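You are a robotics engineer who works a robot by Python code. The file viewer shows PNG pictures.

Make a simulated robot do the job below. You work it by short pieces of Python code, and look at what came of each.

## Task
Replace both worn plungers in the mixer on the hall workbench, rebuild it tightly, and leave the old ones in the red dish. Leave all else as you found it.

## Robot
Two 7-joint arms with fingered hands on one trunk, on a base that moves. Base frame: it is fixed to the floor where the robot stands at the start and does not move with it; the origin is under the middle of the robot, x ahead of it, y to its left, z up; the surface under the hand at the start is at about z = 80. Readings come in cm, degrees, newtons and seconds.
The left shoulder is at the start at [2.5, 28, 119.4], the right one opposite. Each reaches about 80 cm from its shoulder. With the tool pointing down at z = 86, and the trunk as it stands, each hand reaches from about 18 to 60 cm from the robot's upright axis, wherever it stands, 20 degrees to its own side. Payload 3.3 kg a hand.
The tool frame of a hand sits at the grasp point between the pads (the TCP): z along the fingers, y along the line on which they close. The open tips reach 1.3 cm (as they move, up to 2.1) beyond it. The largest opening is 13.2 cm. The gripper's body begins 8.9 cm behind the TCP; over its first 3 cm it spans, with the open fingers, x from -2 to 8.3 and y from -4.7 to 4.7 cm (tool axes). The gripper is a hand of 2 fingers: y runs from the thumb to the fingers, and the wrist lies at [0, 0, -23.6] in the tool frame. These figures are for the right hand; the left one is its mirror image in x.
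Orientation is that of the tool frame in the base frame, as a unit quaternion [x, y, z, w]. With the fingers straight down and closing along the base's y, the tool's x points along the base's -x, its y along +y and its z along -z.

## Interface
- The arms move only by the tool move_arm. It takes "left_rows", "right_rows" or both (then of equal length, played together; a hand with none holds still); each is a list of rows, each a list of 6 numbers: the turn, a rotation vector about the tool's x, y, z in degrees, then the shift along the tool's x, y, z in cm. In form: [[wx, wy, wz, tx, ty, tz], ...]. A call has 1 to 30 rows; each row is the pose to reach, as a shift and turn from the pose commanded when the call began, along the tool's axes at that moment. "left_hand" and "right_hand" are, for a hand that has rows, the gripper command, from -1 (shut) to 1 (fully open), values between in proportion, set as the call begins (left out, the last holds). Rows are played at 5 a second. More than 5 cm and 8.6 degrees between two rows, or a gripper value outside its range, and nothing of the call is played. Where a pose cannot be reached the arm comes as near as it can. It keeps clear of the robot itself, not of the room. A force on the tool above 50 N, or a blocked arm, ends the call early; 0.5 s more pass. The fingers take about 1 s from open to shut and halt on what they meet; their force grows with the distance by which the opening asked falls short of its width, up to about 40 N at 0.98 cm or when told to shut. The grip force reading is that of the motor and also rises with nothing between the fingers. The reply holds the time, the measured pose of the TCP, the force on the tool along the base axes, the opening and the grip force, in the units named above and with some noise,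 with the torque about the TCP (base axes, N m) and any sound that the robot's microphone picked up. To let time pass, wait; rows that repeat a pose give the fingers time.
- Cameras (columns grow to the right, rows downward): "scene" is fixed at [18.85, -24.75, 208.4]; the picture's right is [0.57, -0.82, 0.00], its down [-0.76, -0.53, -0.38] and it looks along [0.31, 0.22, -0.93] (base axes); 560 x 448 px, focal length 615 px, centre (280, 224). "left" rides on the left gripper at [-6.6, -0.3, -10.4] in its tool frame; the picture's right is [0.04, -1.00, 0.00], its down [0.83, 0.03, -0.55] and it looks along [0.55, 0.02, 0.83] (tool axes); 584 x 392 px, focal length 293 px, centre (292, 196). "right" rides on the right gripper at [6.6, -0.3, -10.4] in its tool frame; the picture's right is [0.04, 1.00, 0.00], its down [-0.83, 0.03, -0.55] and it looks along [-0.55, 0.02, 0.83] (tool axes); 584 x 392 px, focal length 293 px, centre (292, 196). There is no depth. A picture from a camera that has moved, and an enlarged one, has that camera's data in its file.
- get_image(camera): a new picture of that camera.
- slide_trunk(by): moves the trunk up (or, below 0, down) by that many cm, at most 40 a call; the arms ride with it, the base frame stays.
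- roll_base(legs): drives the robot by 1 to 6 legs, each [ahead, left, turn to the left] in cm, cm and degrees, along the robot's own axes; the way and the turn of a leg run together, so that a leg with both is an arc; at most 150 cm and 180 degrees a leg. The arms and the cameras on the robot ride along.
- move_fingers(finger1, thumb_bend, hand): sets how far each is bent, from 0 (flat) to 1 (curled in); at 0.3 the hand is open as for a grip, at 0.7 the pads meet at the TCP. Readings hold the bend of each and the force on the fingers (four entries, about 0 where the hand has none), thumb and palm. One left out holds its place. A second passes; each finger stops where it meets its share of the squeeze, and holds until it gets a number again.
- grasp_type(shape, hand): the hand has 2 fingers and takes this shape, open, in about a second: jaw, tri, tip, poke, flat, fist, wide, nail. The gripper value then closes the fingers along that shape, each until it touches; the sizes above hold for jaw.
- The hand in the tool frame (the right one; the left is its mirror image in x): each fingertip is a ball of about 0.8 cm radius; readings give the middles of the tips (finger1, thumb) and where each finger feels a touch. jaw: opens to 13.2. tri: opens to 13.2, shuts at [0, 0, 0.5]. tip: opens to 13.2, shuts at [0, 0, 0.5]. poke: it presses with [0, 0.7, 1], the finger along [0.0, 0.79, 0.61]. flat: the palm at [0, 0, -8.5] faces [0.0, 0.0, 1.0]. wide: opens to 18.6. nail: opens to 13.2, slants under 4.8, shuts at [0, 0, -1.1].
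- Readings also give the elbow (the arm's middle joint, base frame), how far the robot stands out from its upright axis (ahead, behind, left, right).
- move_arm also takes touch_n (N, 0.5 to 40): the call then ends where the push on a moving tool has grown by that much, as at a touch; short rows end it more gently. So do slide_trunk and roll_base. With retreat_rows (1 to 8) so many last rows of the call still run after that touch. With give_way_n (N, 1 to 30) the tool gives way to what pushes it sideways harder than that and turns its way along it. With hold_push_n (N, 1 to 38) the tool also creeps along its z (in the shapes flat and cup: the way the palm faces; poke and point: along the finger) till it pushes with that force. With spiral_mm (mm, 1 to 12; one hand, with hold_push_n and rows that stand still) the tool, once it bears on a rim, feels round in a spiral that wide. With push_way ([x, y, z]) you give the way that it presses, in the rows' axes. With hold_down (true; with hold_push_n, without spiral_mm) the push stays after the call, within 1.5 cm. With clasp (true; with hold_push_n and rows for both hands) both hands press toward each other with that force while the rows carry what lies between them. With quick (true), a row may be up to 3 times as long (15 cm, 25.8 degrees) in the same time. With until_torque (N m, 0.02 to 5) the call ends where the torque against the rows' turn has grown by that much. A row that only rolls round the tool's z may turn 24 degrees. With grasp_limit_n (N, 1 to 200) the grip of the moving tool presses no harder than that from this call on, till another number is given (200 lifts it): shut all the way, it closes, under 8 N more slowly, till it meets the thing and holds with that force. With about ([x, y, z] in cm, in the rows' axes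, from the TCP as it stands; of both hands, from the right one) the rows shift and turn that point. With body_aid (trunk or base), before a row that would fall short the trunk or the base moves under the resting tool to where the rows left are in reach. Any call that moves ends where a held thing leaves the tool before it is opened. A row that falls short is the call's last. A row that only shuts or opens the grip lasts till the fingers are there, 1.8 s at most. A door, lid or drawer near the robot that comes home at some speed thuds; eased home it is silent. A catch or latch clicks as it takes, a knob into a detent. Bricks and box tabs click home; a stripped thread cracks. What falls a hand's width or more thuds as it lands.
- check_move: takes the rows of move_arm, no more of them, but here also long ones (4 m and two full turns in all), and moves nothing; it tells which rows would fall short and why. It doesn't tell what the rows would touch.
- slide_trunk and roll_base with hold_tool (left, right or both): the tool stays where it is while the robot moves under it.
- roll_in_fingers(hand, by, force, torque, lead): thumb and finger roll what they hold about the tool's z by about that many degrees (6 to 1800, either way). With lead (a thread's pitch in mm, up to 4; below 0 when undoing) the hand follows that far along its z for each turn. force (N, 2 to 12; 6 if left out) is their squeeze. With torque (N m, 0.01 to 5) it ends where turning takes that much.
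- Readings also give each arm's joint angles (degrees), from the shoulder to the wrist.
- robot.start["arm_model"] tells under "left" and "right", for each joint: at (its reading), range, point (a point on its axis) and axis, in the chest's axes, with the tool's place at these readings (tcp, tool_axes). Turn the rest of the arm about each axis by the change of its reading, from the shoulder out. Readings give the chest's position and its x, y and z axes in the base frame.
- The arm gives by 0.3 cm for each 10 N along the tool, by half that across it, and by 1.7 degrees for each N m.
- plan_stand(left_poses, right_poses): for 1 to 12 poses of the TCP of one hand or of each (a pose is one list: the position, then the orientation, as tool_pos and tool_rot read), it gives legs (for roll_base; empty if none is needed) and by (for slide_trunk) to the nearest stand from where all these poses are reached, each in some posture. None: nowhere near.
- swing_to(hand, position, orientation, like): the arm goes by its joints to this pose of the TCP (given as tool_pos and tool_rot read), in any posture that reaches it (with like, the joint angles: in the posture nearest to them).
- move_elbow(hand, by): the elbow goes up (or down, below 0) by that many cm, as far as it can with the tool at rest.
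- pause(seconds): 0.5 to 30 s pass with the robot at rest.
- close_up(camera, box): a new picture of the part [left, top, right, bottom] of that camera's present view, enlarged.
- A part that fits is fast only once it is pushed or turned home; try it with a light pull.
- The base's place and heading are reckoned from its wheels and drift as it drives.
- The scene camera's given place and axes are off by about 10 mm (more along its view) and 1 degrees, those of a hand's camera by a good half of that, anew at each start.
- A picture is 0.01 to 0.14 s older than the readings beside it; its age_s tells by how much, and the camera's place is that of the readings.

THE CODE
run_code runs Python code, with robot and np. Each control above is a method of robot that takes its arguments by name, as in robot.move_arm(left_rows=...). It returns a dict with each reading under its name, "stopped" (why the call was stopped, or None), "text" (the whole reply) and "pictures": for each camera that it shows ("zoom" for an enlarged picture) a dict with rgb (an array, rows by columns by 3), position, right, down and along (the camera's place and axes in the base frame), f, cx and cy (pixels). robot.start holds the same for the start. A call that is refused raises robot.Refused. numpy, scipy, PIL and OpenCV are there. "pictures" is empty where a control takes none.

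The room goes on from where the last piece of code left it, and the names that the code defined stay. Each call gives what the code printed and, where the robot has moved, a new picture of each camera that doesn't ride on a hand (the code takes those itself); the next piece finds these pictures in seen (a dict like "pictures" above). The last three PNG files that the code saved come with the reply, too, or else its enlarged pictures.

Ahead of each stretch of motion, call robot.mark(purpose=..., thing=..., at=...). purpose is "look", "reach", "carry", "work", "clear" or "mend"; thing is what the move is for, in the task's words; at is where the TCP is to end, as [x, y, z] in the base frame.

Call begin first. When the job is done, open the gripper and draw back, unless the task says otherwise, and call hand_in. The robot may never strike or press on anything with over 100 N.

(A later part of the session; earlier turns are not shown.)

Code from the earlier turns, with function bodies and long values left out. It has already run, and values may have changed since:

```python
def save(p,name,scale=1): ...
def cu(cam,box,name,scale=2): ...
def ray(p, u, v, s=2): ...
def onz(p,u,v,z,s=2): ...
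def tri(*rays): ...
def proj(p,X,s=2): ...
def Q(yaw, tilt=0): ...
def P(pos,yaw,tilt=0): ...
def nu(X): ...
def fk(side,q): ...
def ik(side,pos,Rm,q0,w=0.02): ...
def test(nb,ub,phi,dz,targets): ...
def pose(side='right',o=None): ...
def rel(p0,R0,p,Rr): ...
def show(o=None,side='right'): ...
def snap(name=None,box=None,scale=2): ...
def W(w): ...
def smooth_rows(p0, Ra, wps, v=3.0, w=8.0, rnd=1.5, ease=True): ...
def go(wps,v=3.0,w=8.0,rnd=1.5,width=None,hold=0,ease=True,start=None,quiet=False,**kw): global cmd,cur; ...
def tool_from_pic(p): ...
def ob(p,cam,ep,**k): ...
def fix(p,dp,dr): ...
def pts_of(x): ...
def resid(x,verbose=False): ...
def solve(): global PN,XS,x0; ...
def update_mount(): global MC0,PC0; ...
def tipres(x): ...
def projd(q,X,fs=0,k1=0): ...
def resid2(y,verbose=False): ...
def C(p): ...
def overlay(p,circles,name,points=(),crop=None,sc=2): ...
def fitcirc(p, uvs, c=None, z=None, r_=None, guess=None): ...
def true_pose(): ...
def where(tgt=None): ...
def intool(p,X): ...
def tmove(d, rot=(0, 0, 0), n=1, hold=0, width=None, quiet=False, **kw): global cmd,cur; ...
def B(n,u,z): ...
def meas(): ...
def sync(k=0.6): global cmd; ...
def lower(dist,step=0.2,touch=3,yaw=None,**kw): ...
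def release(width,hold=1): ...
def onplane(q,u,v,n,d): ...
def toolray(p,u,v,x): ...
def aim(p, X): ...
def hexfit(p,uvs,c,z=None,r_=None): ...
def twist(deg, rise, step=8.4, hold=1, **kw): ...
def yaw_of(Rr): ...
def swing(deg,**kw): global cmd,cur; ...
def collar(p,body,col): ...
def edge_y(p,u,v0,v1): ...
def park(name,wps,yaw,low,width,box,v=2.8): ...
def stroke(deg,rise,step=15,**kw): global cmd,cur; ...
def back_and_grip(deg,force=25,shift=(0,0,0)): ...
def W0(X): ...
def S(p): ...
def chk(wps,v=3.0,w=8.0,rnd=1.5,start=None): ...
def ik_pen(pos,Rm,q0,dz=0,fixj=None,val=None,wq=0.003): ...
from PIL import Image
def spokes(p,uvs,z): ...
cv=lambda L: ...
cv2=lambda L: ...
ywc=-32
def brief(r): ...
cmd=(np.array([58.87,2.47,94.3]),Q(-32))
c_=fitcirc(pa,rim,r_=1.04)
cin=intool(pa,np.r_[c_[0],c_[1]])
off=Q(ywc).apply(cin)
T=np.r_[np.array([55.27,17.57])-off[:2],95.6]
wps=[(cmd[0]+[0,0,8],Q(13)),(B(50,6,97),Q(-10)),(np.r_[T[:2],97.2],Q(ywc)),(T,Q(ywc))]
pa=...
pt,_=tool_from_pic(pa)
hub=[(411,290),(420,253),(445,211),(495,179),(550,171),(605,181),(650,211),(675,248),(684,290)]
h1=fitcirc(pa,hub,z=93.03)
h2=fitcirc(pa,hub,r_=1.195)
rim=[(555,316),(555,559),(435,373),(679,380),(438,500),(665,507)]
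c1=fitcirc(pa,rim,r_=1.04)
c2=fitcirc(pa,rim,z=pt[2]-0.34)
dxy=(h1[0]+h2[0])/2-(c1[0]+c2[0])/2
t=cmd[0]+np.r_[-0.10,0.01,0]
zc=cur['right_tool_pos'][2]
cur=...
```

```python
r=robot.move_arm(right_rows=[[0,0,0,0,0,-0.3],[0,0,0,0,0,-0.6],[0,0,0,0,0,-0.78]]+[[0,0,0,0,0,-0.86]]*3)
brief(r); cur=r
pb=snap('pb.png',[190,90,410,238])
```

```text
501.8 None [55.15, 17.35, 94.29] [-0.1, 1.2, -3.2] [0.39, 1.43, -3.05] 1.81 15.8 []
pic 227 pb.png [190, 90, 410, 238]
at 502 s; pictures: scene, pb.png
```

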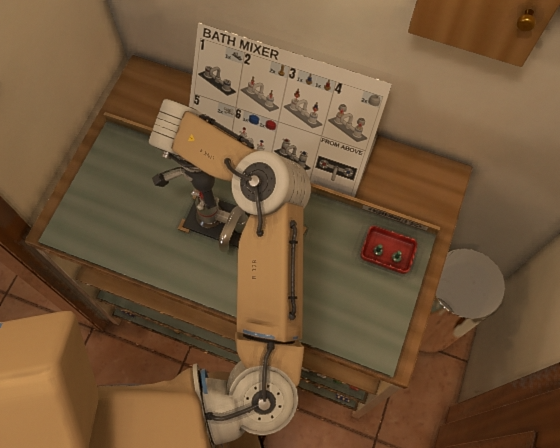

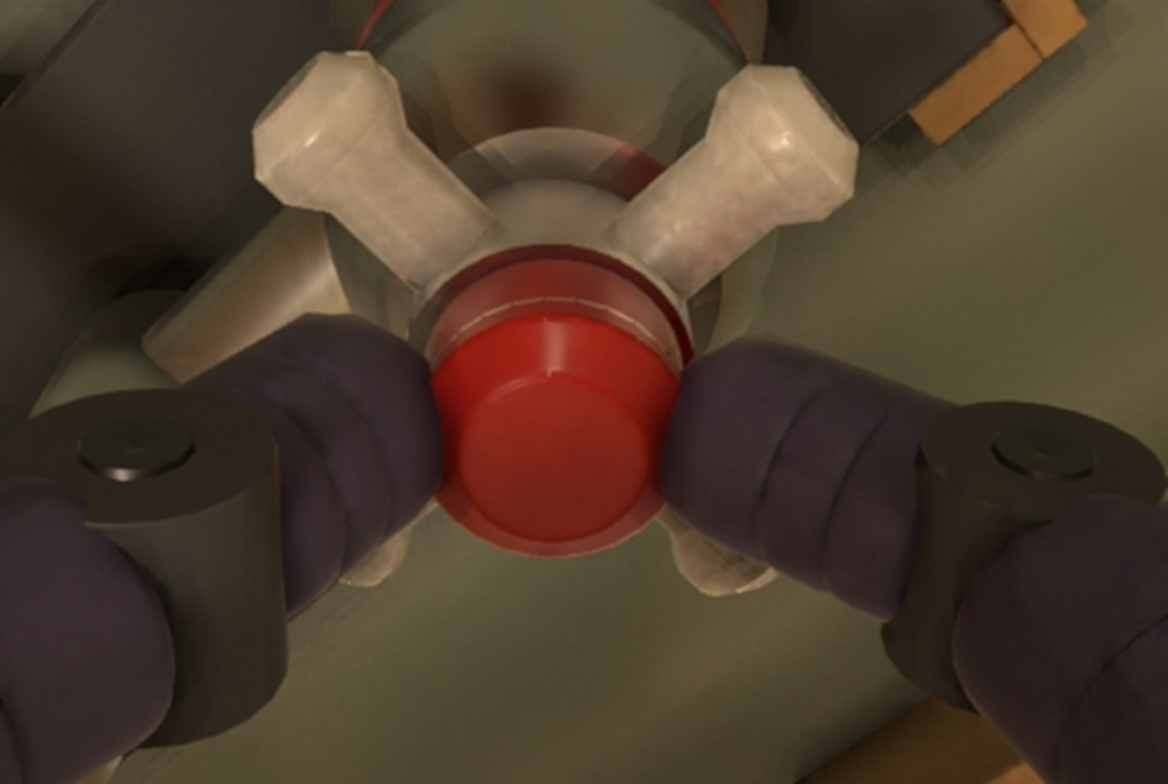

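```python
cmd=(np.array([55.13,17.42,94.42]),Q(-32))
E=B(42,-16,107)
robot.mark(purpose="clear",thing="red cap",at=[float(x) for x in E])
release(3.9)
wps=[(np.r_[cmd[0][:2],102],Q(-32)),(E,Q(5))]
if chk(wps,v=3.5,w=8,rnd=2):
    go(wps,v=3.5,w=8,rnd=2,width=13.2)
print([l for l in cur['text'].split('\n') if 'heard' in l])
p=robot.get_image(camera='right')['pictures']['right']
Image.fromarray(p['rgb']).resize((1168,784),Image.LANCZOS).save('r.png')
z=robot.close_up(camera='scene',box=[165,165,325,293])['pictures']['zoom']
Image.fromarray(z['rgb']).resize((1120,896),Image.LANCZOS).save('s.png')
```

```text
t 503.0 stop: None | pos [55.11 17.61 94.53] yaw -32.0 z [0.002, 0.001, -1.0] F [0.3, 0.0, -0.5] M [0.01, 0.02, -0.02] w 4.03 gf 0.1 tips [[-0.08, 2.83, 0.48], [-0.02, -2.83, 0.36]] ff [0.0, 0.0, 0.0, 0.0, 0.1, 0.0] q [113.3, 20.2, -122.5, 74.7, -71.4, 26.0, 133.1]
   >> right joints allow a turn about the tool's z of: [40.0, -320.0]
11 every row is in reach
t 506.4 stop: None | pos [ 44.43  -6.04 107.06] yaw 5.0 z [0.002, -0.004, -1.0] F [0.1, 0.6, 0.1] M [0.02, -0.01, 0.02] w 13.13 gf 0.0 tips [[0.05, 7.36, 0.41], [-0.06, -7.46, 0.52]] ff [0.0, 0.0, 0.0, 0.0, 0.0, 0.0] q [158.8, 57.3, -118.7, 143.2, -82.1, 44.1, 123.0]
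   >> right joints allow a turn about the tool's z of: [50.0, -290.0]
    err [-0.11 -0.02  0.06] [-0.22 -0.12  0.04] rows 11
[]
at 506 s; pictures: scene, r.png, s.png
```

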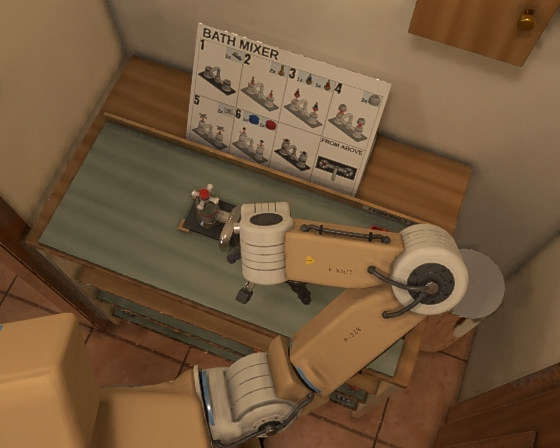

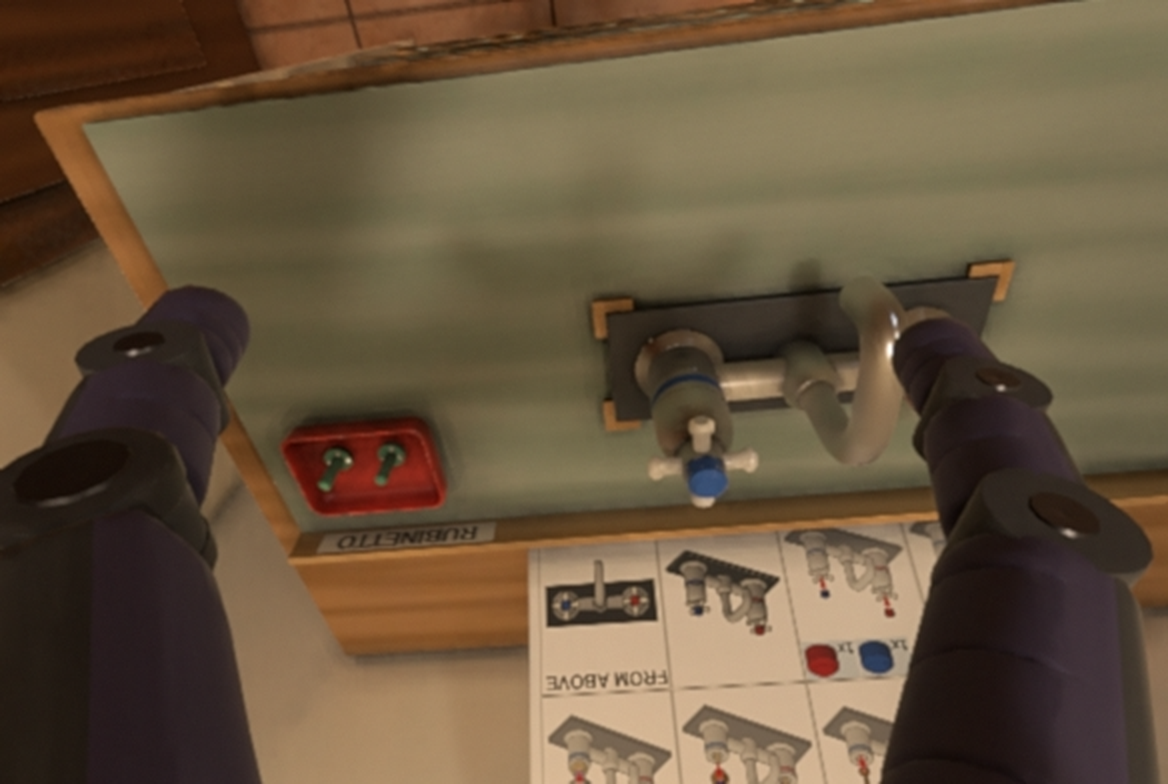

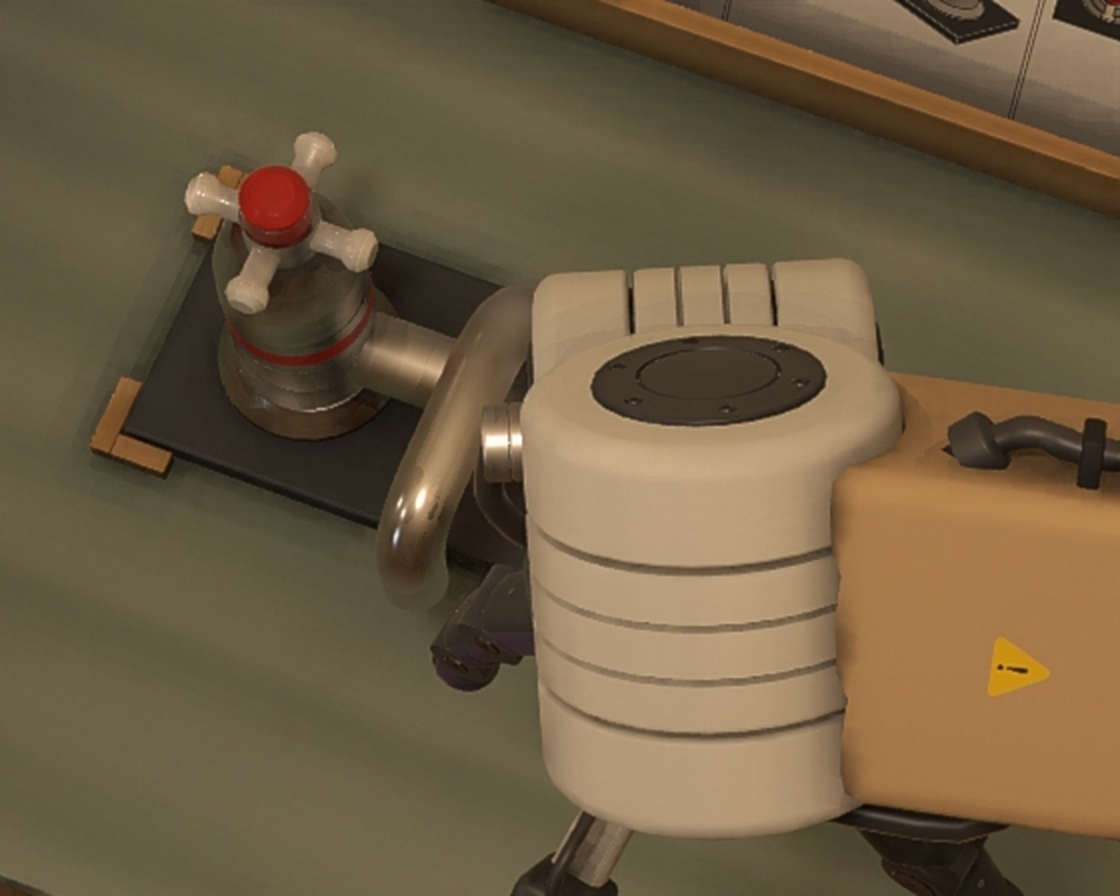

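```python
a=robot.close_up(camera='right',box=[280,140,460,261])['pictures']['zoom']
Image.fromarray(np.rot90(a['rgb'],2)).resize((1168,784),Image.LANCZOS).save('a.png')
b=robot.close_up(camera='right',box=[125,190,245,271])['pictures']['zoom']
Image.fromarray(np.rot90(b['rgb'],2)).resize((1168,784),Image.LANCZOS).save('b.png')
s0=robot.start['pictures']['scene']['rgb']; s1=robot.get_image(camera='scene')['pictures']['scene']['rgb']
Image.fromarray(np.hstack([s0,s1])).resize((1680,672),Image.LANCZOS).save('c.png')
```

```text
at 506 s; pictures: a.png, b.png, c.png
```

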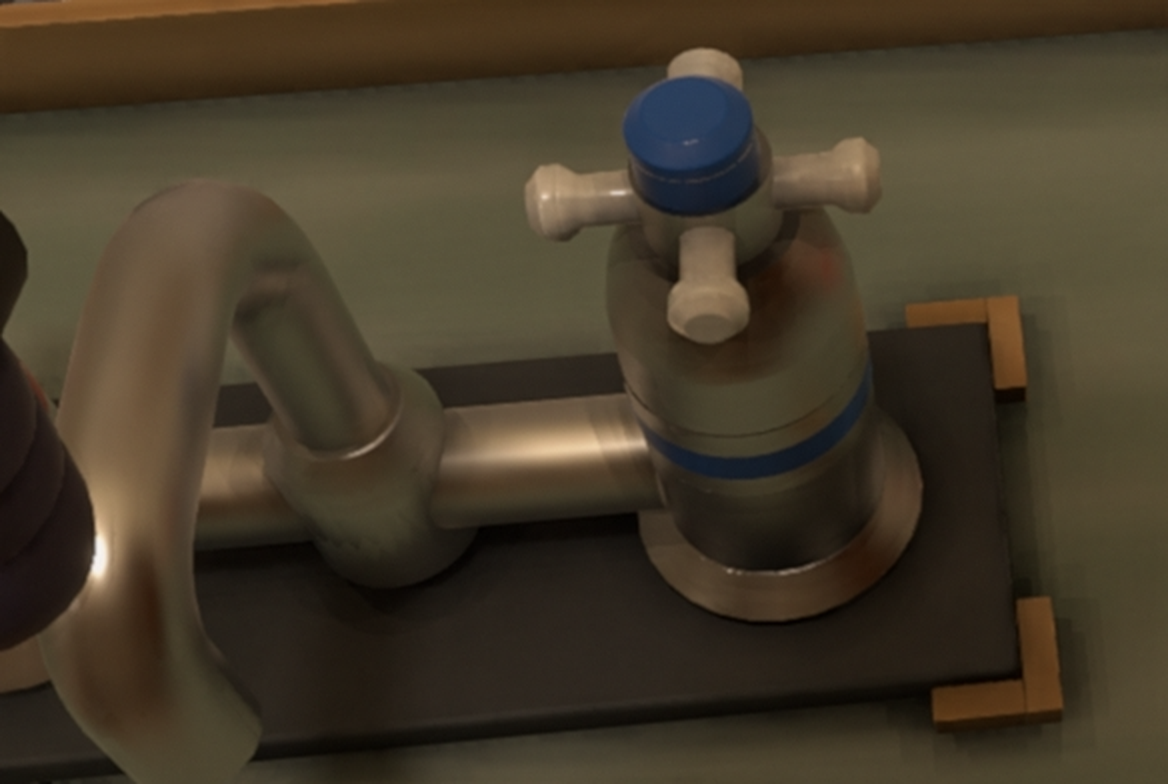

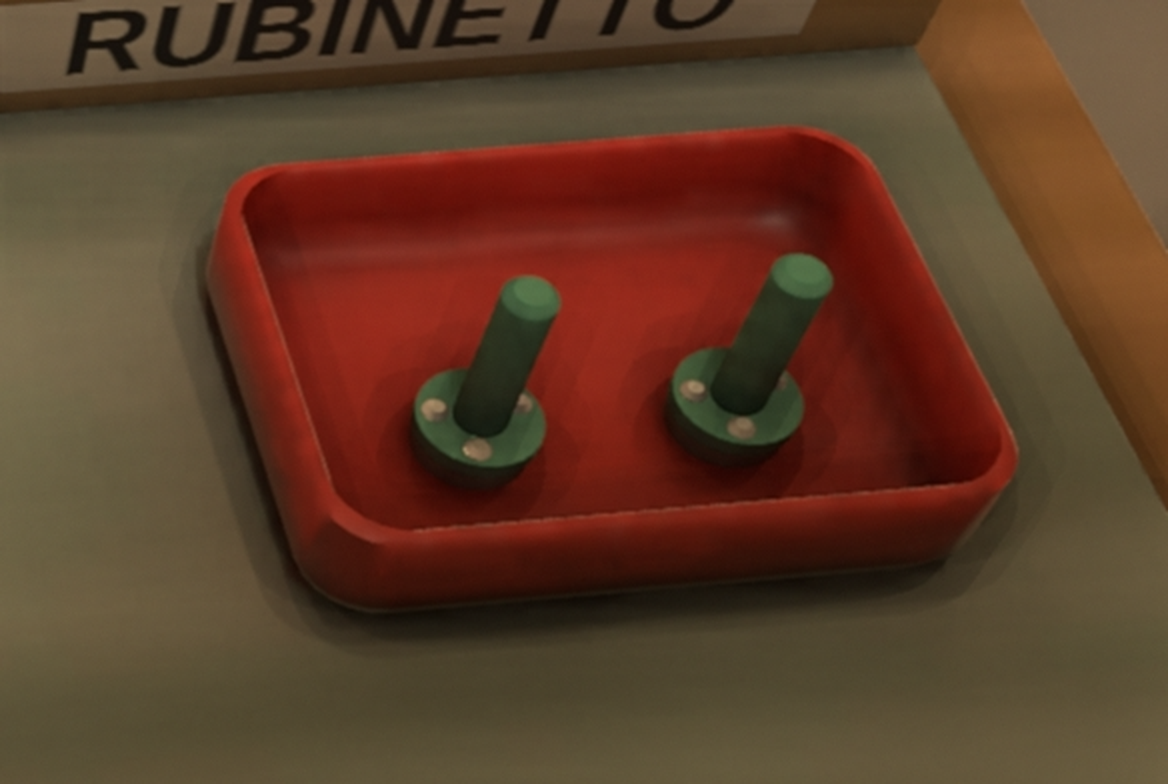

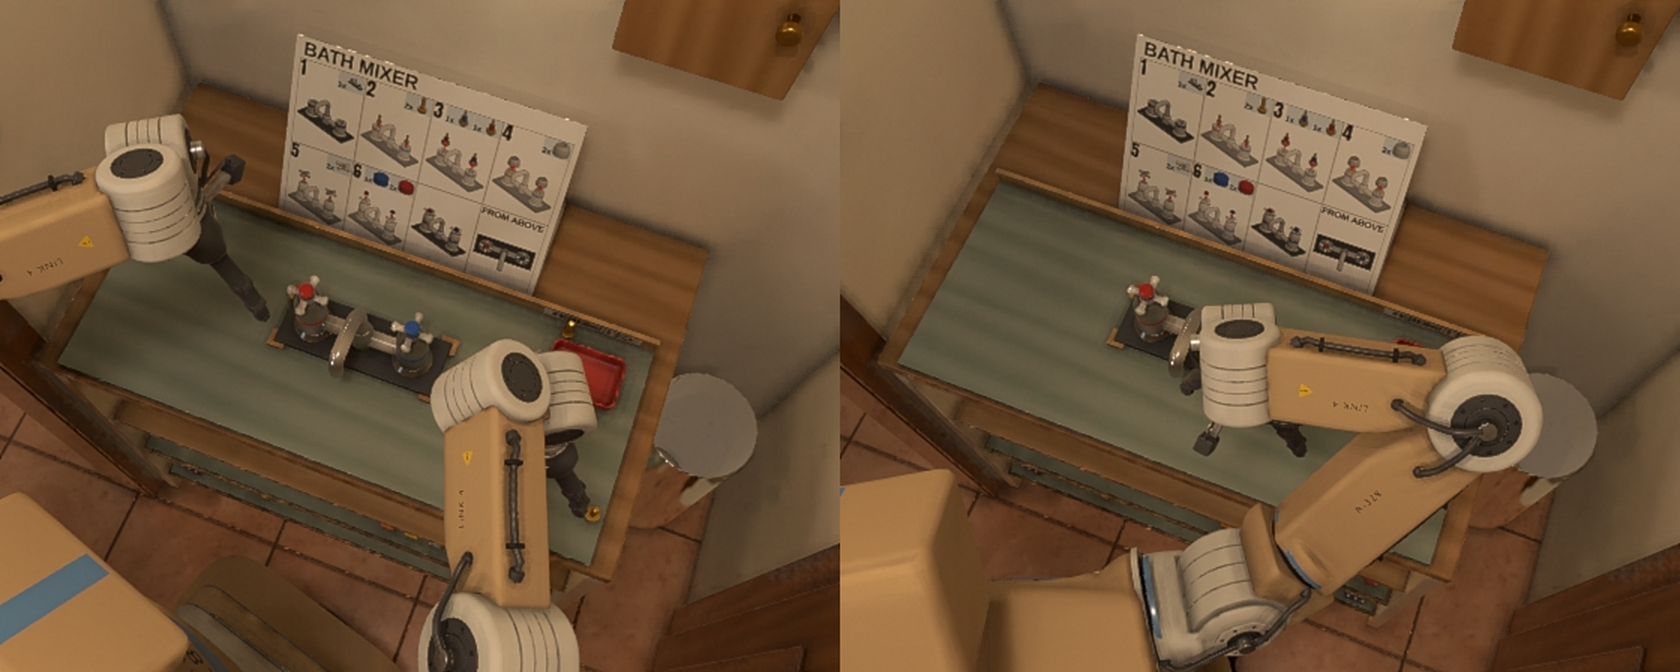

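Request:
hand_in()

```text
Handed in.
```

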